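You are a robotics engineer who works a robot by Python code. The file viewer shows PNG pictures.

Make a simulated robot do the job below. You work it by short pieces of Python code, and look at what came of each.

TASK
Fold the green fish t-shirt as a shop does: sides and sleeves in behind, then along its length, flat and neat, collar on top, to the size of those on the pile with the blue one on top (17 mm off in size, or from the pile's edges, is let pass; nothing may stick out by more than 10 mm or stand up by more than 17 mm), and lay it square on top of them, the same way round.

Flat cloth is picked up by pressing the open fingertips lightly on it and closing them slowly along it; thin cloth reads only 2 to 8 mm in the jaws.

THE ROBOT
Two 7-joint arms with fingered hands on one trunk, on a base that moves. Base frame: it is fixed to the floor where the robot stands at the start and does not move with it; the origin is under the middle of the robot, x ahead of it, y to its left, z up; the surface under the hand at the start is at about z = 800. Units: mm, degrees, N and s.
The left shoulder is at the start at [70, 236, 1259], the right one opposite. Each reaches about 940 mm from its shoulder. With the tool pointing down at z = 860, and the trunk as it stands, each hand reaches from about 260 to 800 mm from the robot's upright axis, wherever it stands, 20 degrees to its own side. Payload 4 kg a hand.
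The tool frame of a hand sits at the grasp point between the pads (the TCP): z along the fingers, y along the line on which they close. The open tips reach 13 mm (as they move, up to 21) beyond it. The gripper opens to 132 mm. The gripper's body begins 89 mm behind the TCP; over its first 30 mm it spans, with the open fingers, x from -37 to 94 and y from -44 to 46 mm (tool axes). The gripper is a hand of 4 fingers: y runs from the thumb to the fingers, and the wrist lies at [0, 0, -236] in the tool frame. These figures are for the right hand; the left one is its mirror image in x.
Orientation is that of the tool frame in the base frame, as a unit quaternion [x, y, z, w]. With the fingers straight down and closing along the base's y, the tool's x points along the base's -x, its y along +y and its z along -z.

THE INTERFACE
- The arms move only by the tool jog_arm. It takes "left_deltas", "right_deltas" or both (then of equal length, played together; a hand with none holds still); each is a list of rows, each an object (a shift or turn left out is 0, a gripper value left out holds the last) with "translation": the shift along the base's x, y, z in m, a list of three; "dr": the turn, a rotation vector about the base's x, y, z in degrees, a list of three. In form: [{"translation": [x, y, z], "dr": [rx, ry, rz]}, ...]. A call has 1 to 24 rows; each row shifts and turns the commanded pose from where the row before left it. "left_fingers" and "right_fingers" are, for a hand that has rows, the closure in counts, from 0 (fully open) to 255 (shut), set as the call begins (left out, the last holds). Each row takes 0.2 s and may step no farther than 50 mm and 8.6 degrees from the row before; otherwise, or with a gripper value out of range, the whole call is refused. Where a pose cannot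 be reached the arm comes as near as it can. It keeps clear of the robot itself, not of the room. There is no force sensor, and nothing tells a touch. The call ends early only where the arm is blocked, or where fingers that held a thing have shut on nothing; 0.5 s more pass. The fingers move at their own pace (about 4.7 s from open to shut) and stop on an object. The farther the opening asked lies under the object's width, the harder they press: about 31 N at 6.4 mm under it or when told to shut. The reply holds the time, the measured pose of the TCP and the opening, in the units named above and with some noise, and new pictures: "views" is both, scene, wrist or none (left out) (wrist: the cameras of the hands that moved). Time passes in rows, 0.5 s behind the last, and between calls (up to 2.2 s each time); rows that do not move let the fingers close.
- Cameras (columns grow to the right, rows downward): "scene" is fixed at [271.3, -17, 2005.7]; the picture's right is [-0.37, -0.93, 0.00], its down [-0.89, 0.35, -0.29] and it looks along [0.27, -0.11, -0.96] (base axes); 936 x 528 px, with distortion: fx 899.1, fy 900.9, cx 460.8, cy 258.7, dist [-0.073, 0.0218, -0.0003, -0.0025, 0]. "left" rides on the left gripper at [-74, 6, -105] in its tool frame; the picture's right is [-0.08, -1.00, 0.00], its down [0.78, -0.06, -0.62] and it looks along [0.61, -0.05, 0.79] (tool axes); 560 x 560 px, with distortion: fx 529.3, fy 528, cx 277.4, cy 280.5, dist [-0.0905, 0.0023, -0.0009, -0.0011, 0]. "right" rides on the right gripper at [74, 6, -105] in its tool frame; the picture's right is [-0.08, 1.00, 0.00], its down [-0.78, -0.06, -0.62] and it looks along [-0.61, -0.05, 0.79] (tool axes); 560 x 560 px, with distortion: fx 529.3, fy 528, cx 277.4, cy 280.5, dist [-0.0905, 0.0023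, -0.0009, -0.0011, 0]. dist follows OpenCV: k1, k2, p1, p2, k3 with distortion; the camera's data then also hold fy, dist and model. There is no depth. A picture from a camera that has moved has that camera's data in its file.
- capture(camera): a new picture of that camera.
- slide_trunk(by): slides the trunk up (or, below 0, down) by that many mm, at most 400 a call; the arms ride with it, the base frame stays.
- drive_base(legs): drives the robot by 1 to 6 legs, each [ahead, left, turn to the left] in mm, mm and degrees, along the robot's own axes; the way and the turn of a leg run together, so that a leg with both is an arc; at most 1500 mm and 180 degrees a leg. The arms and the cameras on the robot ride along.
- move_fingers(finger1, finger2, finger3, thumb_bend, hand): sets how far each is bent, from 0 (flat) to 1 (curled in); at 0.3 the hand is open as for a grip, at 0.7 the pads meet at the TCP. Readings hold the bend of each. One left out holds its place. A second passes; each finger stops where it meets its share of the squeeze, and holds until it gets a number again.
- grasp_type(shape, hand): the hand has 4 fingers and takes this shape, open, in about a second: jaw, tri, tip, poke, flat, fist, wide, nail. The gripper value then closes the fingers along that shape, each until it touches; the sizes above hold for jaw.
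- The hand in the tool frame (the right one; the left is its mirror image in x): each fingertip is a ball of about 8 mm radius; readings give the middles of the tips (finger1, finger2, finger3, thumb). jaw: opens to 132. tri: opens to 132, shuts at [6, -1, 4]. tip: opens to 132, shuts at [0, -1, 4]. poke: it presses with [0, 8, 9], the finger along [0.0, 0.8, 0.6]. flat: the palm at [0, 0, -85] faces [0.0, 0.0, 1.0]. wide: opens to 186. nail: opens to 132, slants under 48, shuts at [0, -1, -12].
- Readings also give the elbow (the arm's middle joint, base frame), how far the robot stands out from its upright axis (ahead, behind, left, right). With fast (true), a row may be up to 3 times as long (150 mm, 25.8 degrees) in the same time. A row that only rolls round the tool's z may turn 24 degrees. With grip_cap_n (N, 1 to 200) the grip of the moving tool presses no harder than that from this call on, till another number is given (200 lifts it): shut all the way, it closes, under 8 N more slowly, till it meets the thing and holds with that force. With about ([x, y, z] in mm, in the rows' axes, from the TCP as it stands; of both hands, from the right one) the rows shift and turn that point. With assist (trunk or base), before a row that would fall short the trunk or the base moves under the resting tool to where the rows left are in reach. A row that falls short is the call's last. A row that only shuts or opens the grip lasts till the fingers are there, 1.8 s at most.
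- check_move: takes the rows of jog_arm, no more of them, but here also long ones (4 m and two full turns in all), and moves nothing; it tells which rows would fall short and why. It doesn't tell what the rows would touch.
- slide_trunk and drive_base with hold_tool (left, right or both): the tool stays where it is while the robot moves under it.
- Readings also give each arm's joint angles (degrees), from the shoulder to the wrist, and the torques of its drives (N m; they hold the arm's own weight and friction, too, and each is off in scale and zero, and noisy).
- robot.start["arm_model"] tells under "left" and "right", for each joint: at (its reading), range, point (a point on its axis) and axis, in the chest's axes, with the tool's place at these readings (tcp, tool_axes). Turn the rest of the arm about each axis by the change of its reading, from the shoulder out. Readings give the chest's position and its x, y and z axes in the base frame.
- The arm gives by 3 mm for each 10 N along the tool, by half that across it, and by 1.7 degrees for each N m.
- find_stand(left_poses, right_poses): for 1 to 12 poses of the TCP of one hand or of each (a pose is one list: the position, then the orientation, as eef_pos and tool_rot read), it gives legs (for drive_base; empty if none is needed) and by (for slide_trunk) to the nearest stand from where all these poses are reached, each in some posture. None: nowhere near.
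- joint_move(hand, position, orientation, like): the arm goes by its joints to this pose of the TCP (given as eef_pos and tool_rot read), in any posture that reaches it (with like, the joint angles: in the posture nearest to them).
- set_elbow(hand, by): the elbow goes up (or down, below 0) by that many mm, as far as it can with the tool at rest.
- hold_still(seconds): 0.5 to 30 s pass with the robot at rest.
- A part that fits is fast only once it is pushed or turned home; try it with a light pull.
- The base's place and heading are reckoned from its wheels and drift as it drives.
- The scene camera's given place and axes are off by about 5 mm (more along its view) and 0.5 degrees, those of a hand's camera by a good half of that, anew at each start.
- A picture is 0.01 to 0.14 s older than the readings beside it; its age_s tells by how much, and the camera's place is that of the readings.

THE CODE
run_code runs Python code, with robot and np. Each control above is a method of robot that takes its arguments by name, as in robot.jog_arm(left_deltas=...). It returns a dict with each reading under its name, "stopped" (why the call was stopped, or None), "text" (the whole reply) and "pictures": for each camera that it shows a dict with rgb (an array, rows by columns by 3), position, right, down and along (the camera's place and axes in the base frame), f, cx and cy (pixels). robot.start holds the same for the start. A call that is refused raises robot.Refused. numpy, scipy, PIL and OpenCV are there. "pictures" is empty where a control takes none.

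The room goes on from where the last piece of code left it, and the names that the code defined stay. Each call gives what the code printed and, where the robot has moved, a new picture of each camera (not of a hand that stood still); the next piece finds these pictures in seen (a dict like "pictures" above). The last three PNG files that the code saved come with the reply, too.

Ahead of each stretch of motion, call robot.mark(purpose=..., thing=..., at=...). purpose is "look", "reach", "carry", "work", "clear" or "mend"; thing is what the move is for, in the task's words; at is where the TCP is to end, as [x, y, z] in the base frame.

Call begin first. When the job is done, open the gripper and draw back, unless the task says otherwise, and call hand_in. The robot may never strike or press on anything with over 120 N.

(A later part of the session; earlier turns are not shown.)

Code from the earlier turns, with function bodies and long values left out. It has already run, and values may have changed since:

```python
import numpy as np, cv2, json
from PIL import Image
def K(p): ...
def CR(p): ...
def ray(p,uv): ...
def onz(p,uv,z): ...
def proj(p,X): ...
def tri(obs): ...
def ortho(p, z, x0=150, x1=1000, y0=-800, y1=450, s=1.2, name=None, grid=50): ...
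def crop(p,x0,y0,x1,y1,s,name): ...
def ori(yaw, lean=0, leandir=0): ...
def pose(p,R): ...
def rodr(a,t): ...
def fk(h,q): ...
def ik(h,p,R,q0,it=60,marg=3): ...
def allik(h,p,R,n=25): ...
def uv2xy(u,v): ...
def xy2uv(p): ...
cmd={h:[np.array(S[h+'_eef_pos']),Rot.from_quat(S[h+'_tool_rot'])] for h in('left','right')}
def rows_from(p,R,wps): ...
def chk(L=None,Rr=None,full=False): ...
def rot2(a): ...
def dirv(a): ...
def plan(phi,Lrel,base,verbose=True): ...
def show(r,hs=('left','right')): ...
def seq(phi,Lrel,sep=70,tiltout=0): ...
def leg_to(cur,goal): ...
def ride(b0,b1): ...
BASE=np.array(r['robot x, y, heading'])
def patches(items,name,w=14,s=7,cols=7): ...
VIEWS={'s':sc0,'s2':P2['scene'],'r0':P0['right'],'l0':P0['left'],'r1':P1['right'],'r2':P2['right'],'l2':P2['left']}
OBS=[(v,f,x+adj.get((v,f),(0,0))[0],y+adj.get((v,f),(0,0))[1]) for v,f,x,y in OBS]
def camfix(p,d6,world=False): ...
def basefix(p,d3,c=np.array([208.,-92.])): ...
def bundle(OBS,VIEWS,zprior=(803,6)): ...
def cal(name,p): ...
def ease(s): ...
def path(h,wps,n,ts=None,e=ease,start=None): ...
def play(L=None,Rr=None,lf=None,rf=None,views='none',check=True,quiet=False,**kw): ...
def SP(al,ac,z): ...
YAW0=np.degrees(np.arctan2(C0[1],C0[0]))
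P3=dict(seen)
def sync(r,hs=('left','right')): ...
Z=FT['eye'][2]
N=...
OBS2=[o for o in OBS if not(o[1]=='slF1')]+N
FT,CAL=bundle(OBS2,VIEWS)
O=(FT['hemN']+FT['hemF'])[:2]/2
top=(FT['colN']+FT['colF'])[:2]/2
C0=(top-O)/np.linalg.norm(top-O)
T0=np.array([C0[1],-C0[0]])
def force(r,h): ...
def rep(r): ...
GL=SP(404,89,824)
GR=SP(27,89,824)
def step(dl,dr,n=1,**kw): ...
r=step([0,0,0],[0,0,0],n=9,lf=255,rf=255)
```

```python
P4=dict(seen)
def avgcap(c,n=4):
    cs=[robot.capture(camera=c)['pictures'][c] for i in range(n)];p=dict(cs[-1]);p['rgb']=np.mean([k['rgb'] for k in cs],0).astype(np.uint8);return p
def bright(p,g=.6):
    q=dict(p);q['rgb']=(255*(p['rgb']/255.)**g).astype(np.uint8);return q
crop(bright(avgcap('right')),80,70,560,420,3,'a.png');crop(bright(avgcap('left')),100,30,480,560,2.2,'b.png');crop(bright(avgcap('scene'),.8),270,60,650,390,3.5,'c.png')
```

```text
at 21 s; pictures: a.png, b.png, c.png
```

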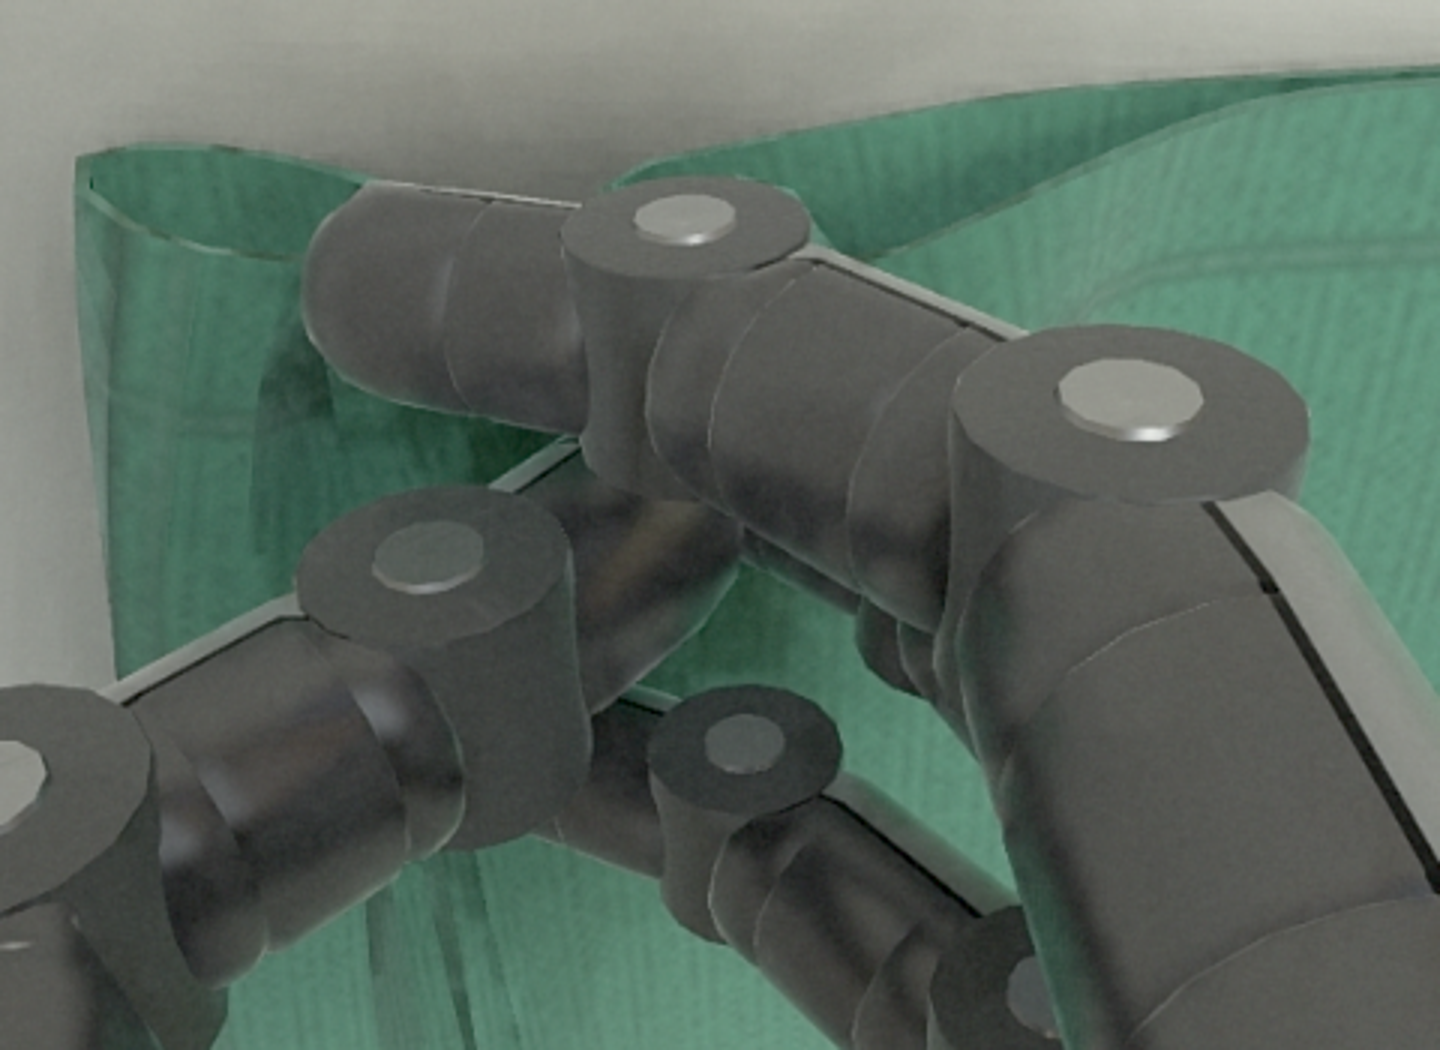

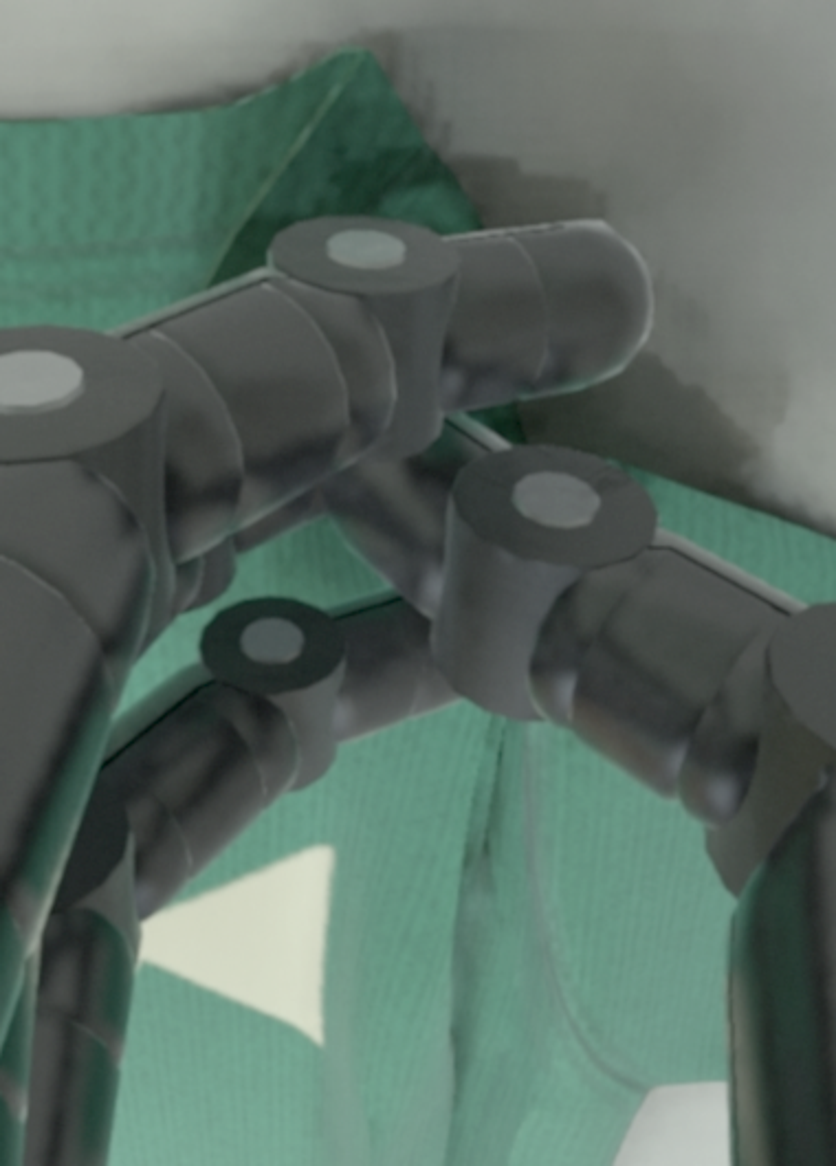

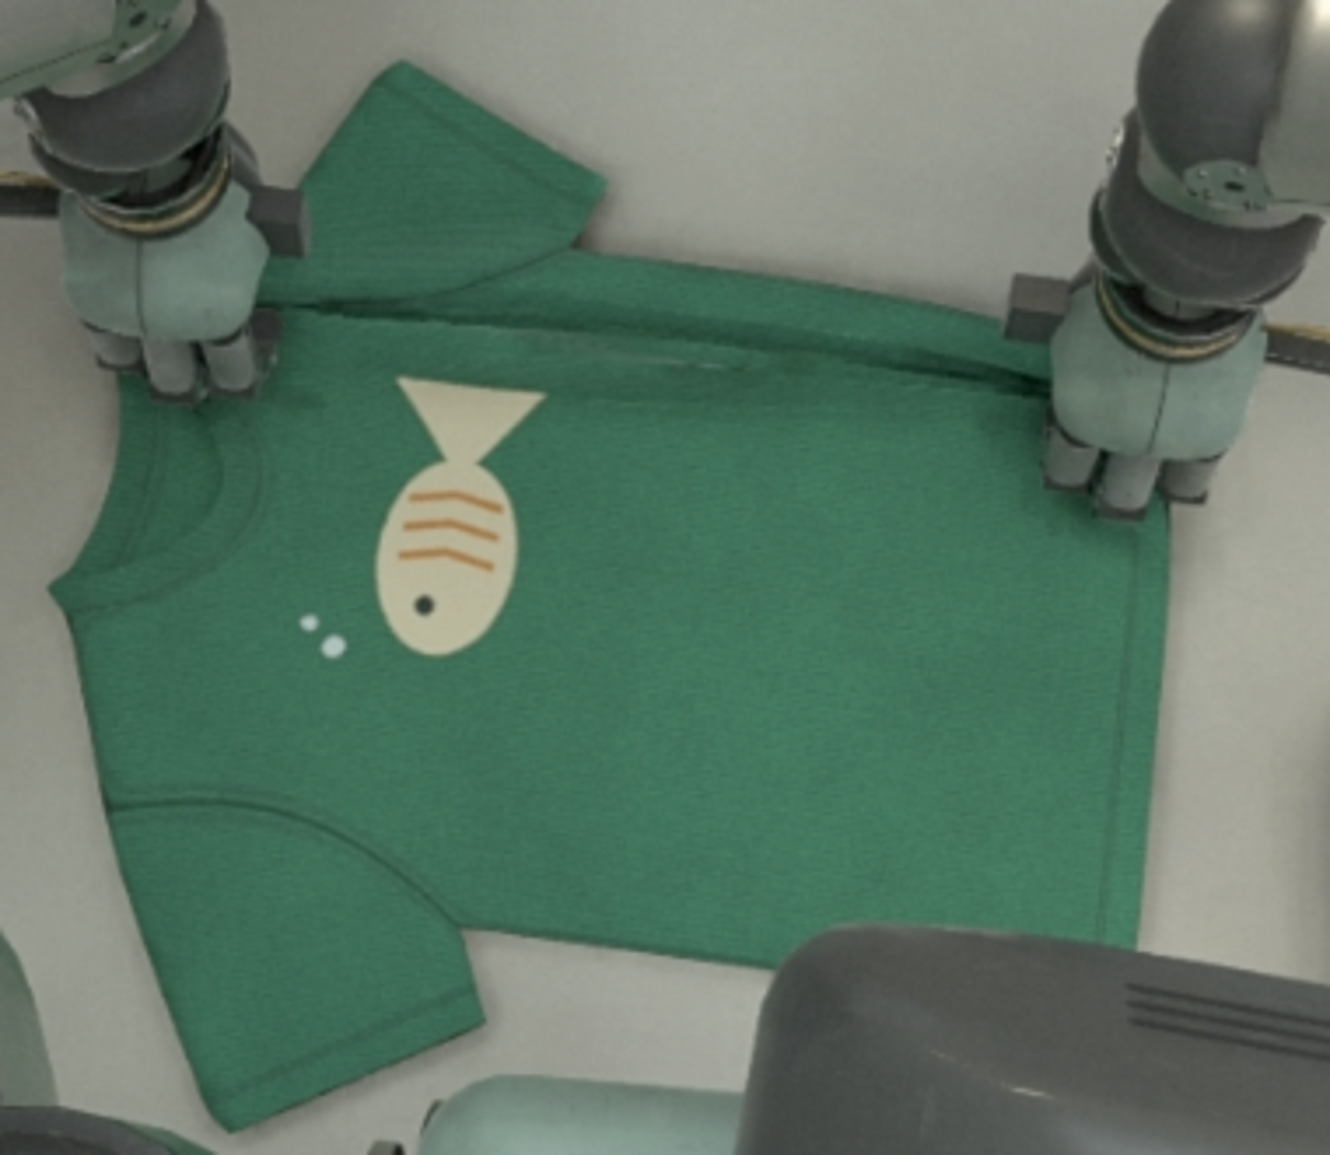

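```python
robot.mark(purpose='work',thing='green fish t-shirt',at=[810,-29,865])
r=play(path('left',[(np.r_[cmd['left'][0][:2],865],cmd['left'][1])],5),path('right',[(np.r_[cmd['right'][0][:2],863],cmd['right'][1])],5));print(r['left_fingertips'],r['right_fingertips'])
```

```text
t 22.8 stopped None base [208.3, -91.6, -25.7] chest [213.4, -92.2, 1256.8]
  left [809.8, -29.4, 864.8] dcmd [ 0.1 -0.6 -0.2] [ 0.1 -0.1 -0. ] w 0.0 q [102.0, 49.8, -121.7, 101.1, -66.4, 3.1, -43.1] elbow uv [566. 461.] 1292.0
  right [631.3, -361.2, 864.1] dcmd [ 0.2 -0.4  1.1] [-0.4  0.2  0.1] w 0.0 q [99.4, 15.7, -117.2, 98.8, -64.6, 4.9, -5.2] elbow uv [ 620. -330.] 1298.9
[[-23.0, 3.1, 5.2], [-0.6, 8.9, 7.1], [23.4, 3.0, 5.2], [0.2, -6.2, 5.0]] [[23.2, -13.1, -1.5], [-0.2, 16.0, 10.2], [-22.5, -14.4, -2.0], [0.3, 4.1, 0.0]]
at 23 s; pictures: scene, right, left
```

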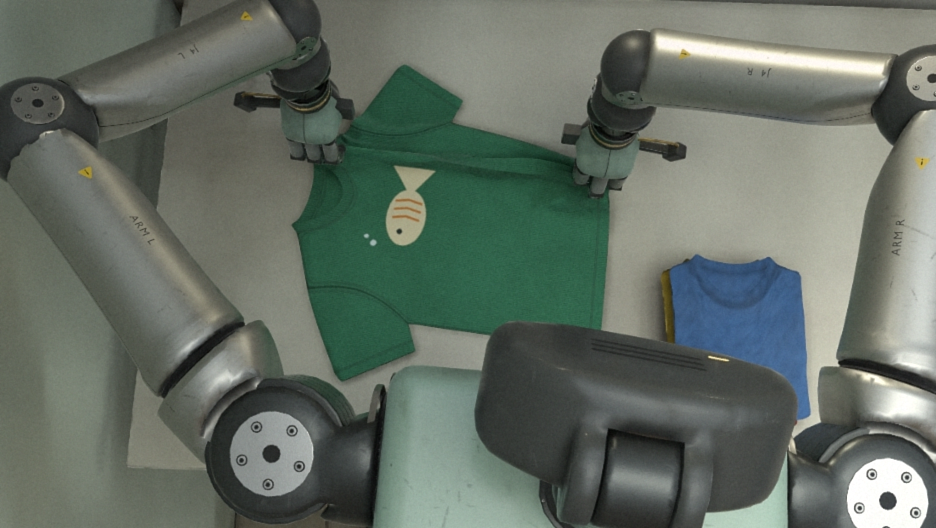

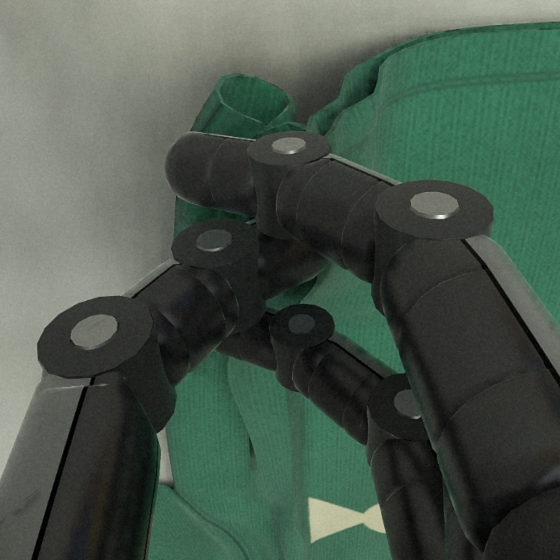

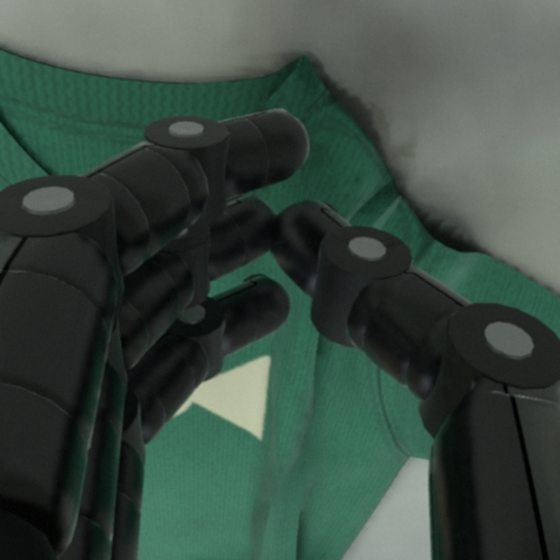

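```python
P5={c:avgcap(c) for c in('left','right','scene')}
crop(bright(P5['right']),130,10,480,560,2.2,'a.png');crop(bright(P5['left']),0,0,560,560,2,'b.png');crop(bright(P5['scene'],.8),270,50,650,390,3.5,'c.png')
print(r['text'])
```

```text
t: 22.8
left_eef_pos: [809.8, -29.4, 864.8]
left_tool_rot: [-0.511, 0.859, 0.0, 0.001]
left_gripper_width: 0.0
left_shape: jaw
left_bend: [0.72, 0.69, 0.72, 0.77]
left_fingertips: [[-23.0, 3.1, 5.2], [-0.6, 8.9, 7.1], [23.4, 3.0, 5.2], [0.2, -6.2, 5.0]]
left_joint angles: [102.0, 49.8, -121.7, 101.1, -66.4, 3.1, -43.1]
left_joint torques: [18.71, -1.93, 8.25, -0.42, 0.07, 0.17, -0.05]
left_elbow: [699.1, 209.0, 1292.0]
right_eef_pos: [631.3, -361.2, 864.1]
right_tool_rot: [-0.512, 0.859, -0.002, -0.003]
right_gripper_width: 0.0
right_shape: jaw
right_bend: [0.8, 0.63, 0.8, 0.87]
right_fingertips: [[23.2, -13.1, -1.5], [-0.2, 16.0, 10.2], [-22.5, -14.4, -2.0], [0.3, 4.1, 0.0]]
right_joint angles: [99.4, 15.7, -117.2, 98.8, -64.6, 4.9, -5.2]
right_joint torques: [17.25, 2.08, 8.78, -2.7, 0.26, -0.13, -0.51]
right_elbow: [447.0, -542.0, 1298.9]
left joints allow a turn about the tool's z of: [130.0, -220.0]
right joints allow a turn about the tool's z of: [180.0, -180.0]
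trunk travel left (down, up): [-738.0, 202.0]
robot x, y, heading: [208.3, -91.6, -25.7]
stands out: [570.0, 290.0, 570.0, 370.0]
chest position: [213.4, -92.2, 1256.8]
chest axes: [[0.9017, -0.4324, -0.0039], [0.4324, 0.9017, -0.0011], [0.004, -0.0007, 1.0]]
at 25 s; pictures: a.png, b.png, c.png
```

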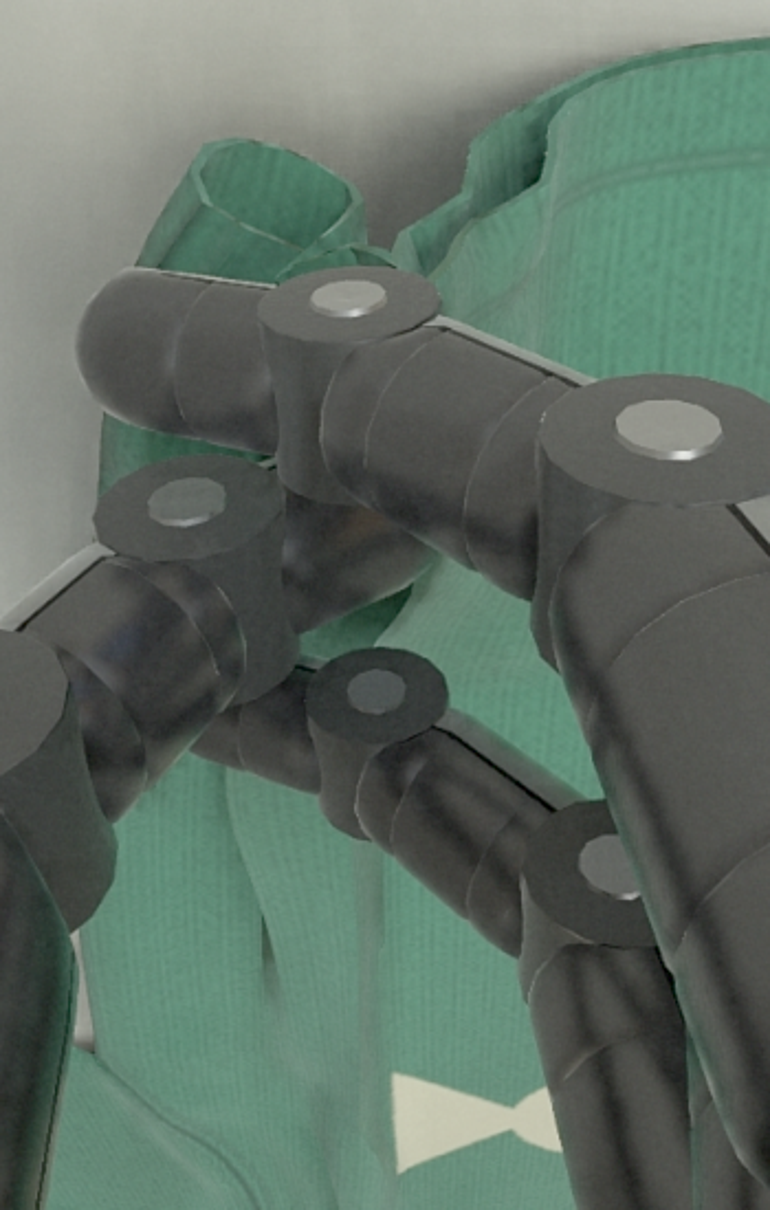

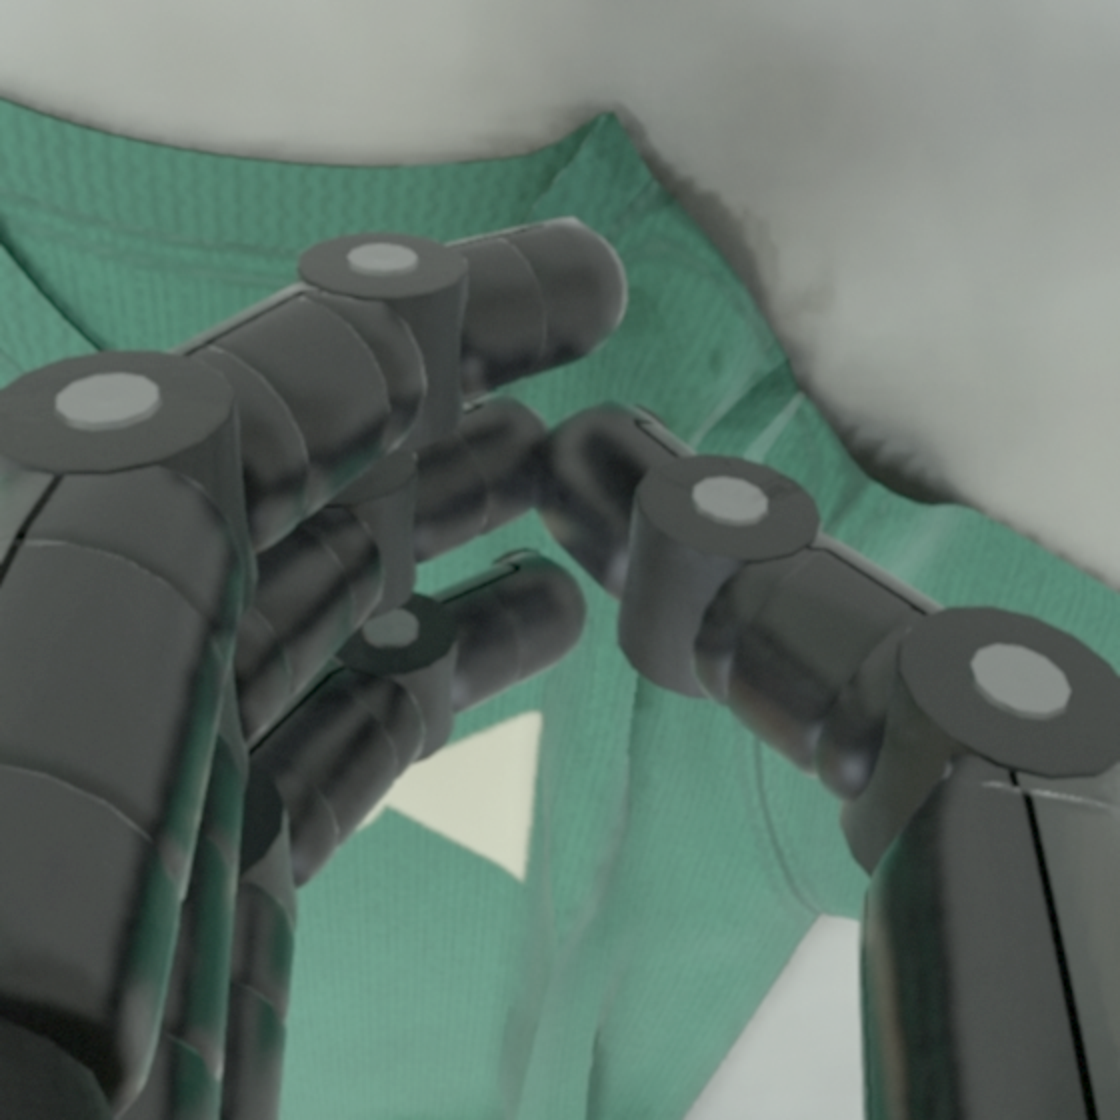

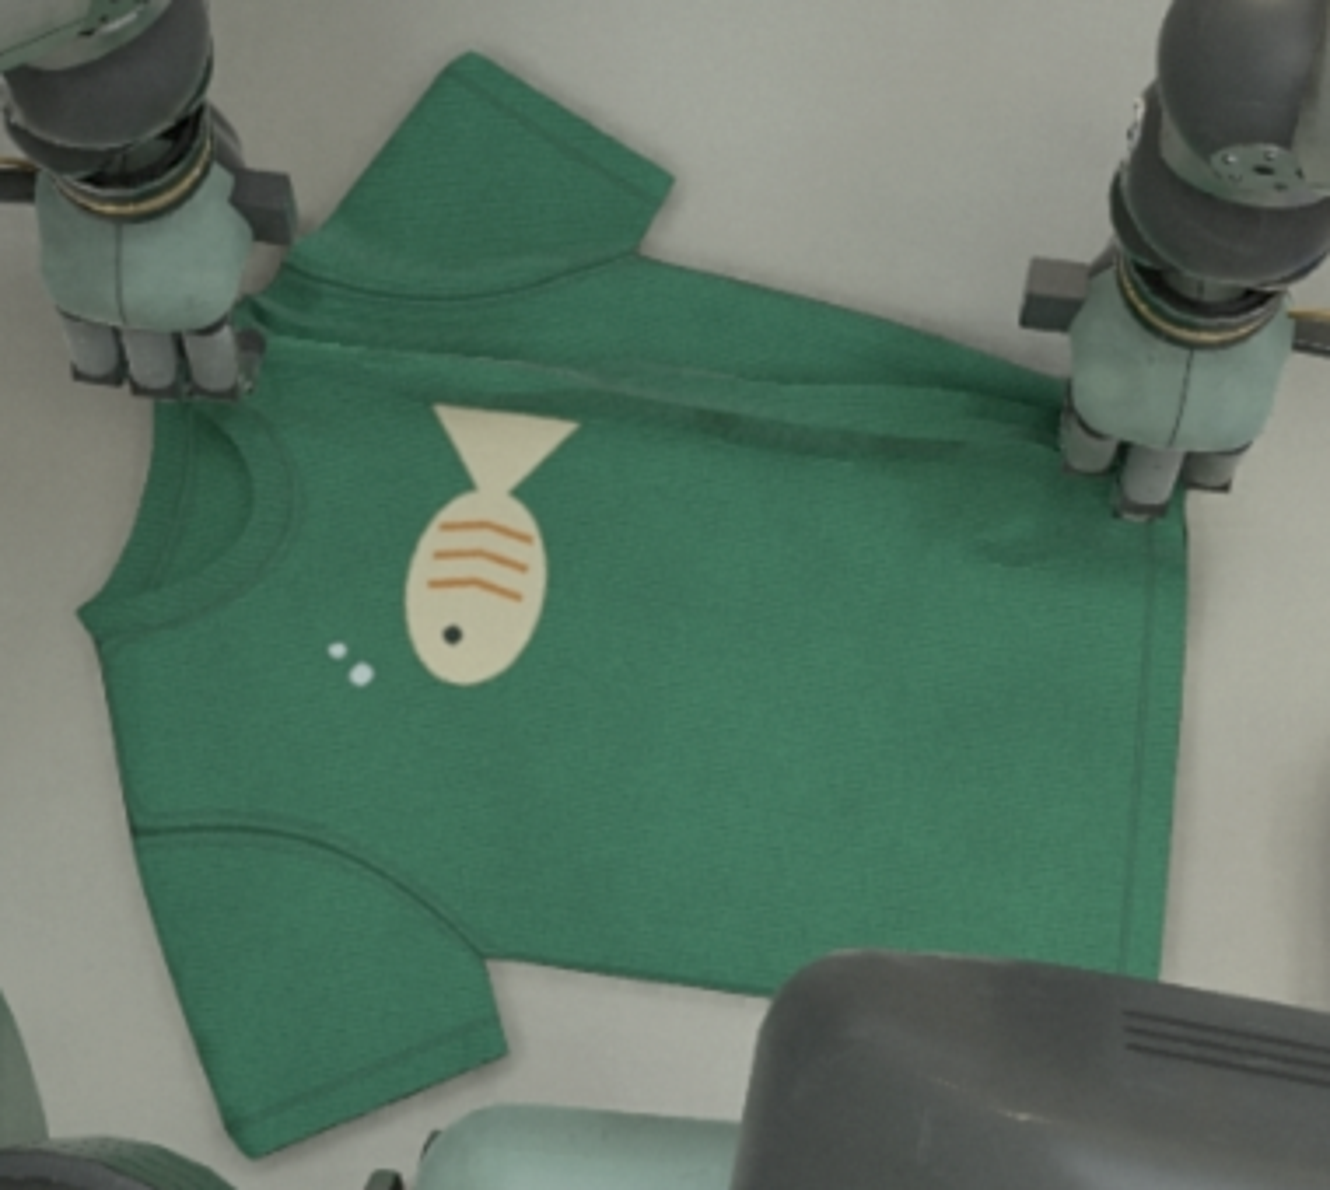

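```python
ZC=805.4
def sh(p): return np.array([(p[:2]-O)@C0,(p[:2]-O)@T0]).round(1)
pl=cal('l',P5['left']);ps=cal('s',P5['scene'])
for nm,uvp in dict(colF=(306,57),tailA=(270.5,356),tailB=(261.5,440),pitF=(409,457),seamtop=(452,254),ridge1=(400,192),ridge2=(316,345),seam2=(378,375)).items(): print(nm,sh(onz(pl,uvp,ZC+(4 if nm[:4] in('ridg','seam') else 0))))
for nm,(a,b) in dict(tailA=(433,405),tailB=(580,424),eye=(453,634),colN=(78,611),pitF=(638,252),seamtop=(285,262),slF2=(472,50),pitN=(487,957)).items(): print('s',nm,sh(onz(ps,(270+a/3.5-.36,50+b/3.5-.36),ZC)))
print({f:sh(p).tolist() for f,p in FT.items()})
ortho(bright(pl),ZC,680,920,-200,60,4,'a.png',grid=20);ortho(ps,ZC,600,960,-450,100,2.5,'b.png');
```

```text
colF [431.6  95.2]
tailA [305.4  92.8]
tailB [243.2  92.2]
pitF [232.3 172. ]
seamtop [367.5 155.7]
ridge1 [391.3 131. ]
ridge2 [317.5 111.2]
seam2 [300.7 140.9]
s tailA [308.4  93.6]
s tailB [247.4  92.9]
s eye [286.1  -3.4]
s colN [437.4 -12.7]
s pitF [233.5 172.6]
s seamtop [379.  149.5]
s slF2 [315.7 257.5]
s pitN [ 254.  -132.9]
{'bub': [331.2, -61.4], 'colF': [450.3, 53.9], 'colN': [449.7, -53.9], 'eye': [297.9, -39.2], 'hemF': [-0.2, 166.7], 'hemN': [0.2, -166.7], 'pitF': [260.5, 168.1], 'pitN': [261.6, -167.7], 'slF2': [336.4, 259.7], 'slN1': [247.0, -203.7], 'tailA': [323.0, 60.6], 'tailB': [260.4, 60.4]}
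at 25 s; pictures: a.png, b.png
```

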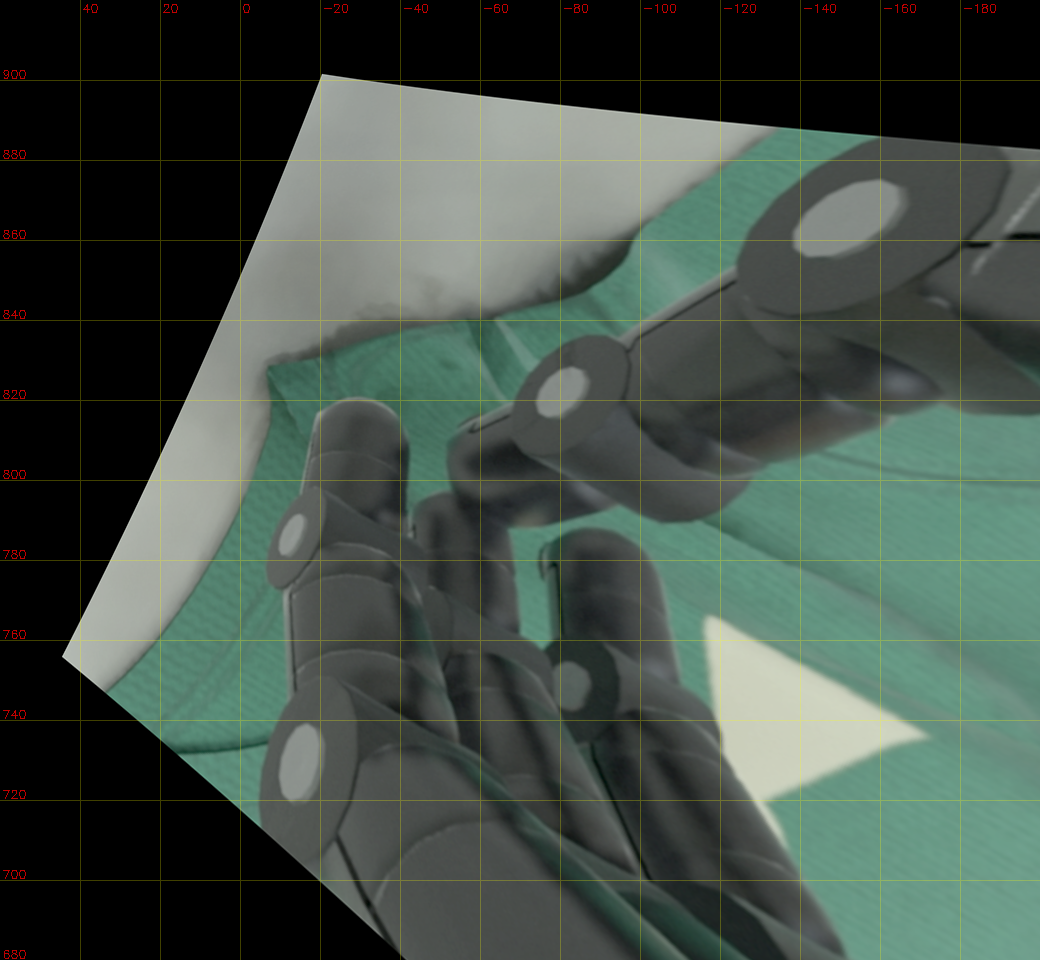

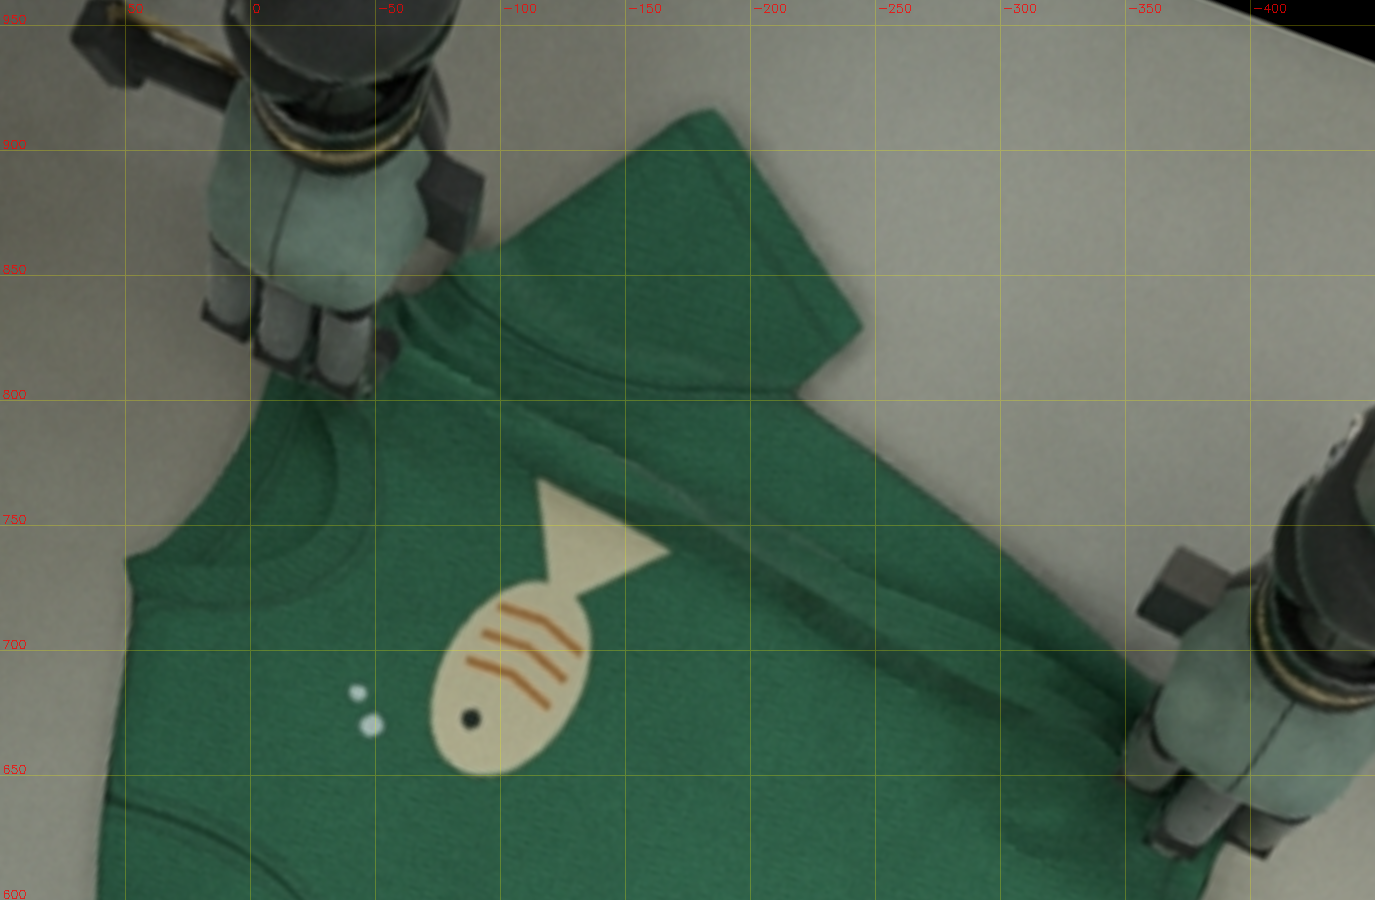

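```python
def cnt(w): return int(round(255*(1-w/132.)))
GL=SP(364,111,818)
robot.mark(purpose='mend',thing='green fish t-shirt',at=GL.tolist())
W=path('left',[(SP(368,109,850),ori(YAW0)),(SP(364,111,835),ori(YAW0)),(GL,ori(YAW0))],13,ts=[0,.6,.85,1])
r=play(W,None,lf=cnt(48),views='wrist');rep(r)
Image.fromarray(bright(r['pictures']['left'])['rgb']).save('a.png')
r=step([0,0,0],None,n=10,lf=255);rep(r);print(r['left_fingertips'],r['left_bend'])
```

```text
t 28.5 stopped None base [208.3, -91.6, -25.7] chest [212.9, -92.4, 1256.9]
  left [810.2, -74.6, 820.2] dcmd [ 0.1 -0.1  2.2] [ 0.   0.2 -0. ] w 48.3 q [94.9, 41.6, -120.5, 93.9, -62.6, 1.8, -41.1] elbow uv [599. 421.] 1265.0
  right [631.0, -361.2, 863.7] dcmd [-0.1 -0.4  0.7] [-0.4  0.2  0.1] w 0.0 q [99.3, 15.7, -117.3, 98.8, -64.6, 4.9, -5.2] elbow uv [ 620. -330.] 1298.0
 l cmd 818.0 dz 2.2 tipz 4.4 w 48.3 tq [18.2  -1.06  7.07  0.02  0.29] | r cmd 863.0 dz 0.7 tipz 1.5 w 0.0 tq [17.24  1.53  8.4  -3.42  0.32] |
 l cmd 818.0 dz 2.9 tipz 3.5 w 0.0 tq [17.48  0.33  5.93  0.31 -0.24] | r cmd 863.0 dz 0.7 tipz 1.6 w 0.0 tq [17.38  1.79  8.91 -2.89  0.25] |
[[-23.5, -1.7, 3.4], [0.0, 8.8, 5.5], [22.8, -3.1, 2.5], [0.6, -10.9, 2.8]] [0.74, 0.69, 0.75, 0.69]
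at 33 s; pictures: scene, left, a.png
```

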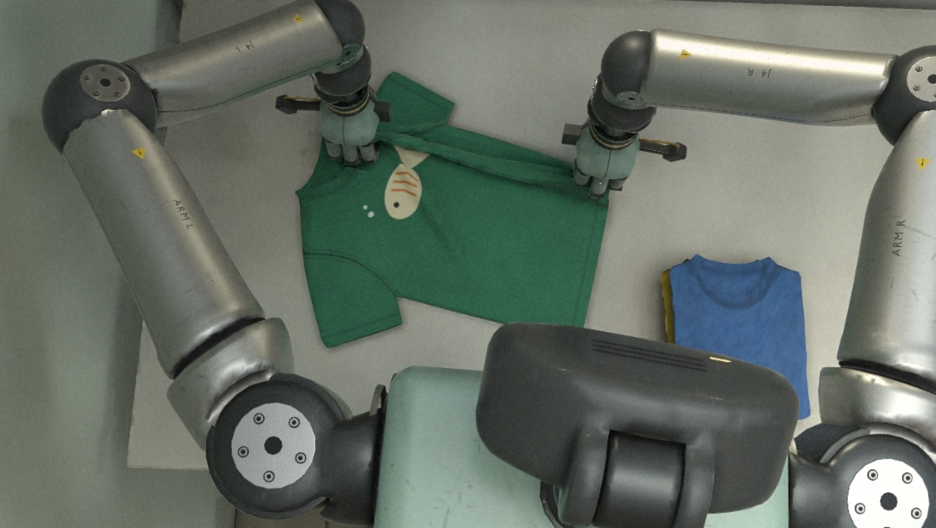

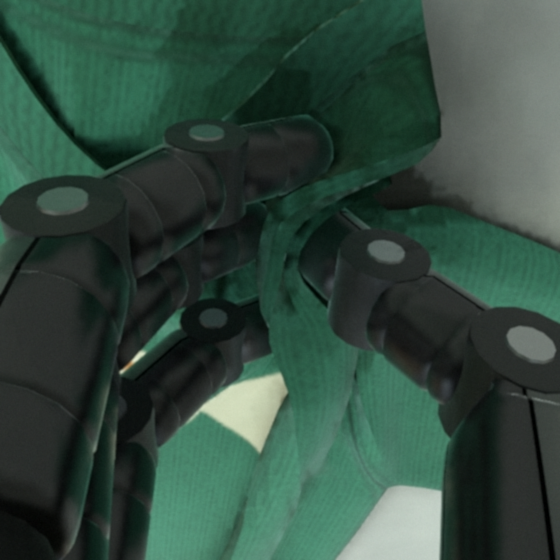

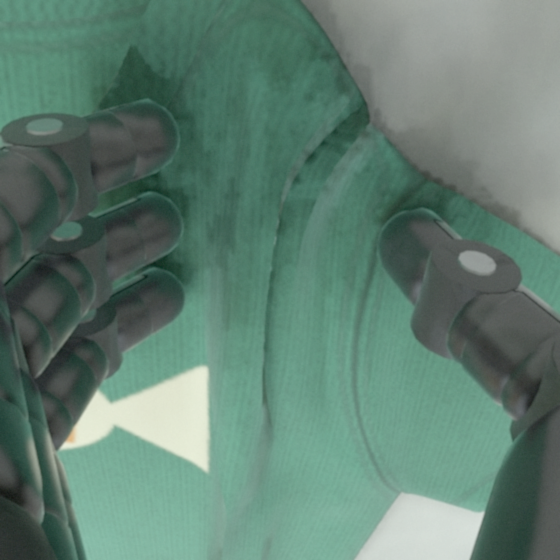

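```python
def R2W(p): return BASE[:2]+rot2(BASE[2])@np.array(p[:2],float)
PHI=30;HD=BASE[2]+PHI;T1=dirv(HD);C1=dirv(HD+90);F0=R2W([272,177])-405*C1
def FP(al,ac,z): return np.r_[F0+C1*al+T1*ac,z]
def line(cen,ang,sep,z,lean=0,dz=0):
    c=dirv(ang);R=ori(ang,lean,ang-90)
    return (np.r_[cen+c*sep/2,z+dz+2.5],R),(np.r_[cen-c*sep/2,z],R)
cen0=(cmd['left'][0][:2]+cmd['right'][0][:2])/2
topL=FP(385,360,1160);topR=FP(27,325,1160);cenT=(topL+topR)[:2]/2;d=(topL-topR)[:2];angT=np.degrees(np.arctan2(d[1],d[0]))
print(cen0,cenT,angT,xy2uv(topL),xy2uv(topR))
A=line(cen0+.3*(cenT-cen0),68,354,970,8);B=line(cenT,angT,356,1160,30)
print(chk([A[0],B[0]],[A[1],B[1]]))
robot.mark(purpose='work',thing='green fish t-shirt',at=B[0][0].tolist())
r=play(path('left',[A[0]],9),path('right',[A[1]],9));print(r['left_fingertips'],r['right_fingertips'])
```

```text
[ 720.6338598  -217.64890511] [ 886.60728264 -222.82426587] 88.71620229482208 [839.30264872 301.09035796] [969.47630465 -34.23607897]
every row is in reach
t 35.4 stopped None base [208.3, -91.6, -25.7] chest [213.6, -92.4, 1257.8]
  left [836.7, -55.6, 972.6] dcmd [-0.  -0.5  0.1] [ 0.1  0.3 -0.3] w 0.0 q [112.6, 50.9, -116.6, 105.3, -73.5, 4.7, -33.7] elbow uv [552. 466.] 1338.2
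  right [704.7, -383.3, 970.5] dcmd [0.6 0.  0.5] [-0.1 -0.1  0.2] w 0.0 q [110.5, 14.2, -115.0, 93.4, -66.9, 10.6, -15.0] elbow uv [ 607. -319.] 1366.1
[[-22.4, -1.6, 2.0], [0.4, 9.3, 6.5], [23.1, -4.7, 1.3], [0.3, -10.3, 3.2]] [[23.1, -15.1, -2.1], [0.8, 17.0, 10.4], [-23.3, -16.0, -2.5], [-0.4, 4.3, 0.7]]
at 36 s; pictures: scene, right, left
```

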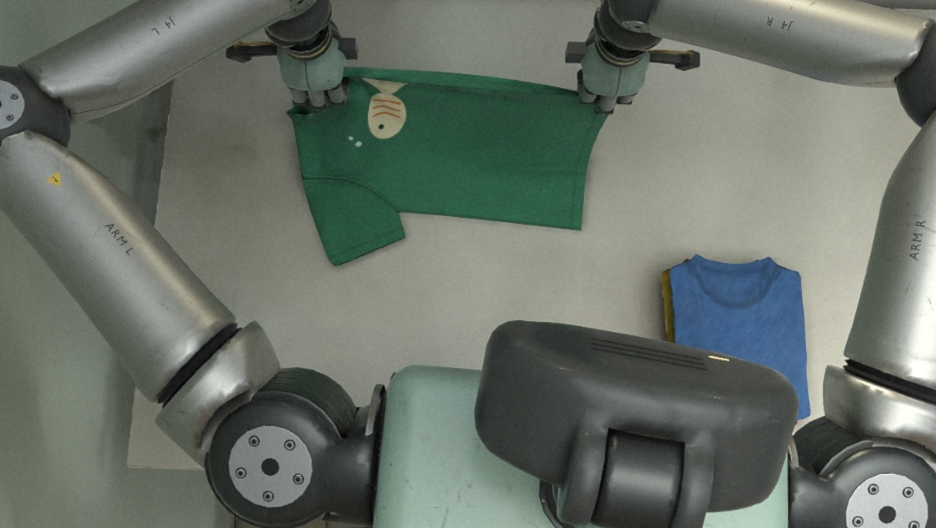

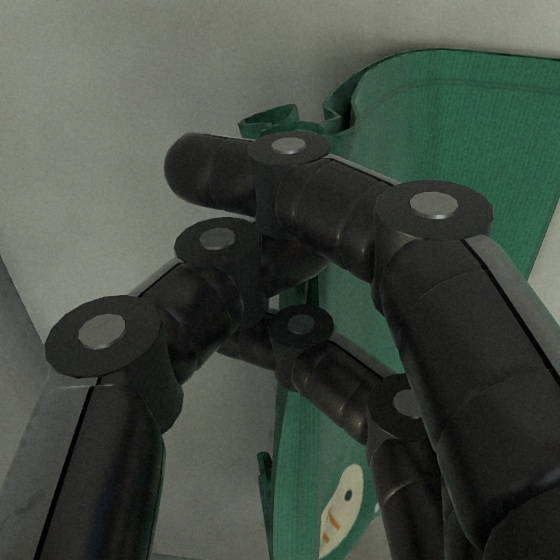

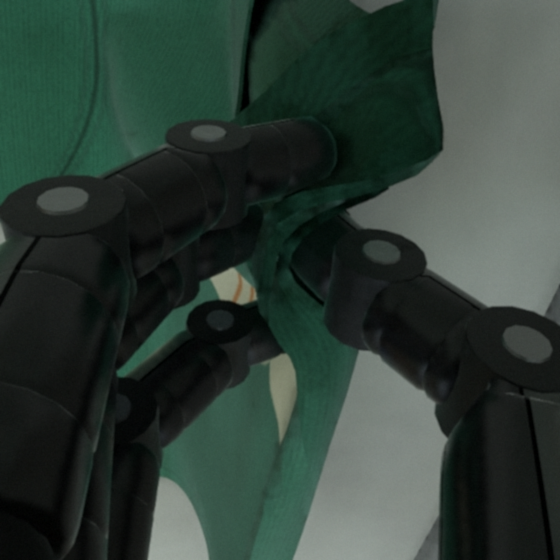

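```python
r=play(path('left',[B[0]],12),path('right',[B[1]],12));print(r['left_fingertips'],r['right_fingertips'])
```

```text
t 39.1 stopped None base [208.3, -91.6, -25.7] chest [213.6, -92.1, 1258.6]
  left [890.6, -44.9, 1161.8] dcmd [ 0.  -0.  -0.7] [0.1 0.1 0.1] w 0.0 q [141.4, 46.1, -126.6, 110.0, -77.2, 2.7, -9.1] elbow uv [499. 449.] 1450.0
  right [883.5, -400.5, 1160.5] dcmd [0.9 0.3 0.5] [-0.2  0.2 -0.1] w 0.0 q [120.9, 5.5, -115.6, 64.6, -57.4, 18.7, -47.4] elbow uv [ 590. -265.] 1426.1
[[-23.1, -2.9, 1.1], [0.4, 9.3, 6.5], [23.1, -4.7, 1.3], [0.2, -8.9, 2.9]] [[23.1, -15.1, -2.1], [0.8, 17.0, 10.4], [-23.3, -16.0, -2.5], [-0.6, 4.8, 0.3]]
at 39 s; pictures: scene, right, left
```

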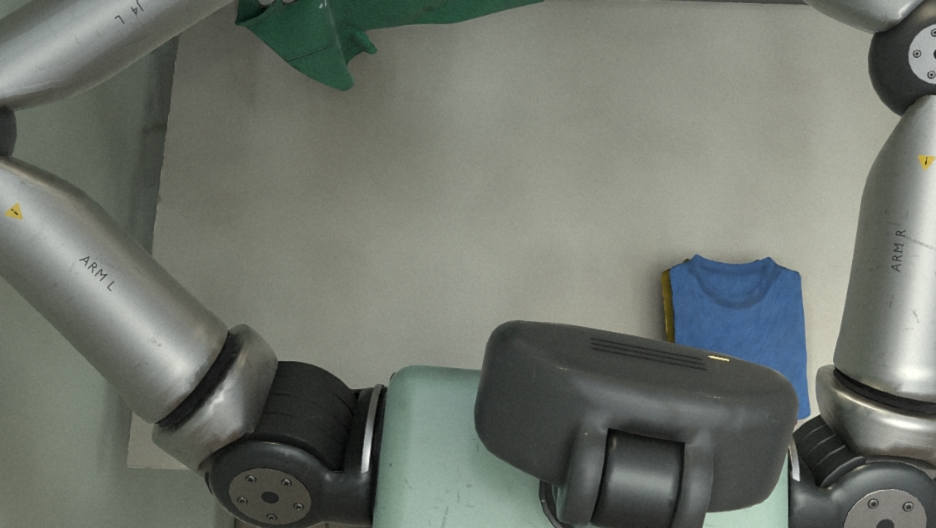

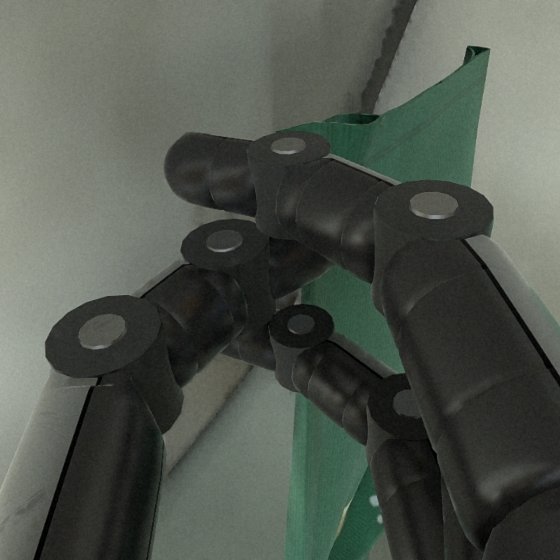

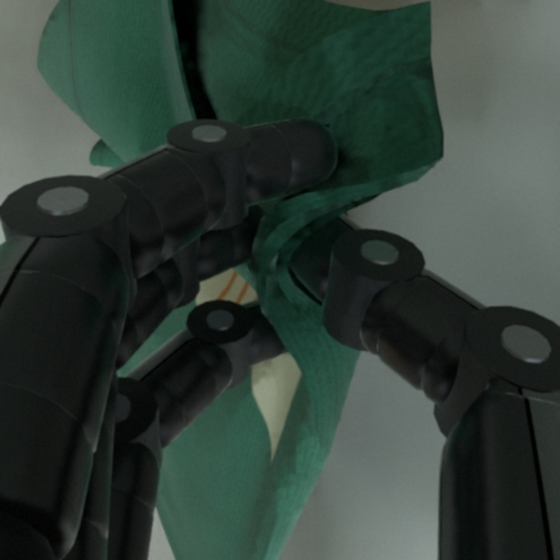

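```python
P6={c:avgcap(c,2) for c in('scene',)}
crop(bright(P6['scene'],.8),220,0,560,110,4,'a.png')
ps=cal('s',P6['scene'])
def fp(p): return np.array([(p[:2]-F0)@C1,(p[:2]-F0)@T1]).round(1)
for z in (810,830,850): print(z,fp(onz(ps,(348,90),z)),fp(onz(ps,(376,52),z+30)))
def LN(s,z,lean,ang=None,al=206,sep=356): return line(FP(al,s,0)[:2],HD+90 if ang is None else ang,sep,z,lean)
for le in (0,8,15):
    K_=[LN(300,1110,28,HD+86),LN(245,1035,24,HD+88.5),LN(150,935,18),LN(70,868,le+4),LN(0,834,le)]
    print(le,chk([k[0] for k in K_],[k[1] for k in K_])[:300])
```

```text
810 [334.  368.8] [275.9 392.1]
830 [336.1 358.3] [279. 381.]
850 [338.1 347.8] [282.1 369.8]
0 every row is in reach
8 every row is in reach
15 every row is in reach
at 42 s; pictures: scene, a.png
```

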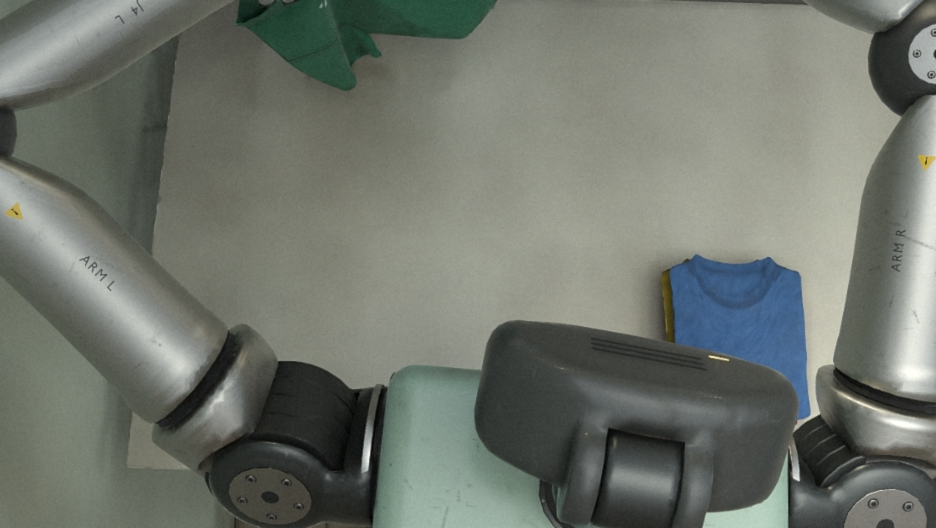

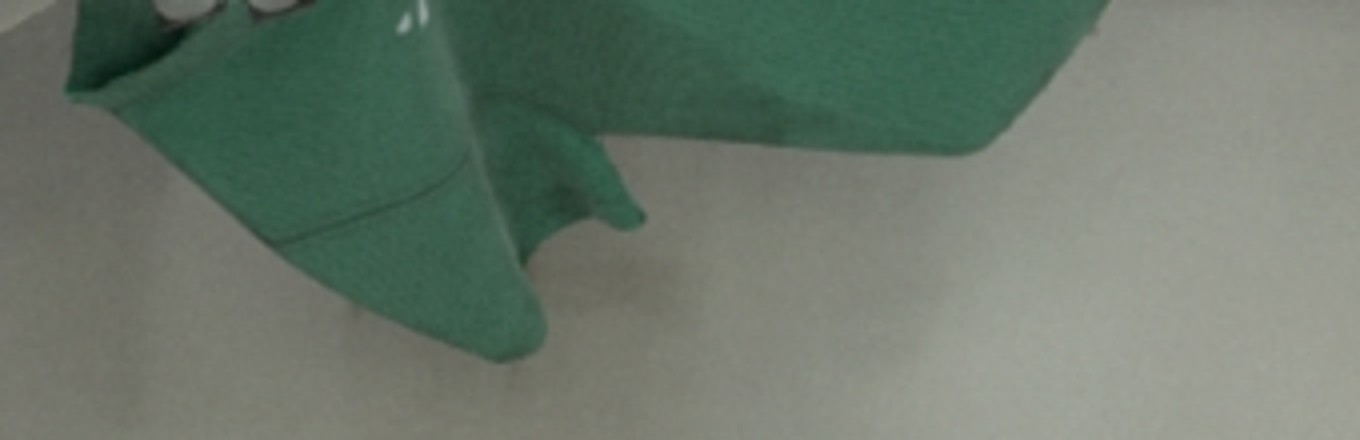

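```python
P6={c:avgcap(c,2) for c in('scene','left','right')}
r=robot.hold_still(seconds=0.5);show(r);print(r['left_fingertips'],r['right_fingertips'])
Image.fromarray(np.hstack([bright(P6['right'])['rgb'],bright(P6['left'])['rgb']])).save('a.png')
```

```text
t 42.4 stopped None base [208.3, -91.6, -25.7] chest [213.5, -92.1, 1258.6]
  left [890.4, -44.8, 1161.6] dcmd [-0.2  0.1 -0.9] [0.1 0.1 0.1] w 0.0 q [141.4, 46.1, -126.6, 110.1, -77.2, 2.7, -9.1] elbow uv [499. 449.] 1449.0
  right [883.3, -400.9, 1160.4] dcmd [ 0.7 -0.1  0.4] [-0.4  0.1 -0.2] w 0.0 q [120.9, 5.6, -115.6, 64.7, -57.4, 18.5, -47.4] elbow uv [ 590. -267.] 1426.1
[[-23.1, -2.9, 1.1], [0.4, 9.3, 6.5], [22.9, -6.2, 1.3], [0.2, -8.9, 2.9]] [[23.1, -15.1, -2.1], [0.8, 17.0, 10.4], [-23.3, -16.0, -2.5], [0.2, 6.2, 0.0]]
at 42 s; pictures: scene, a.png
```

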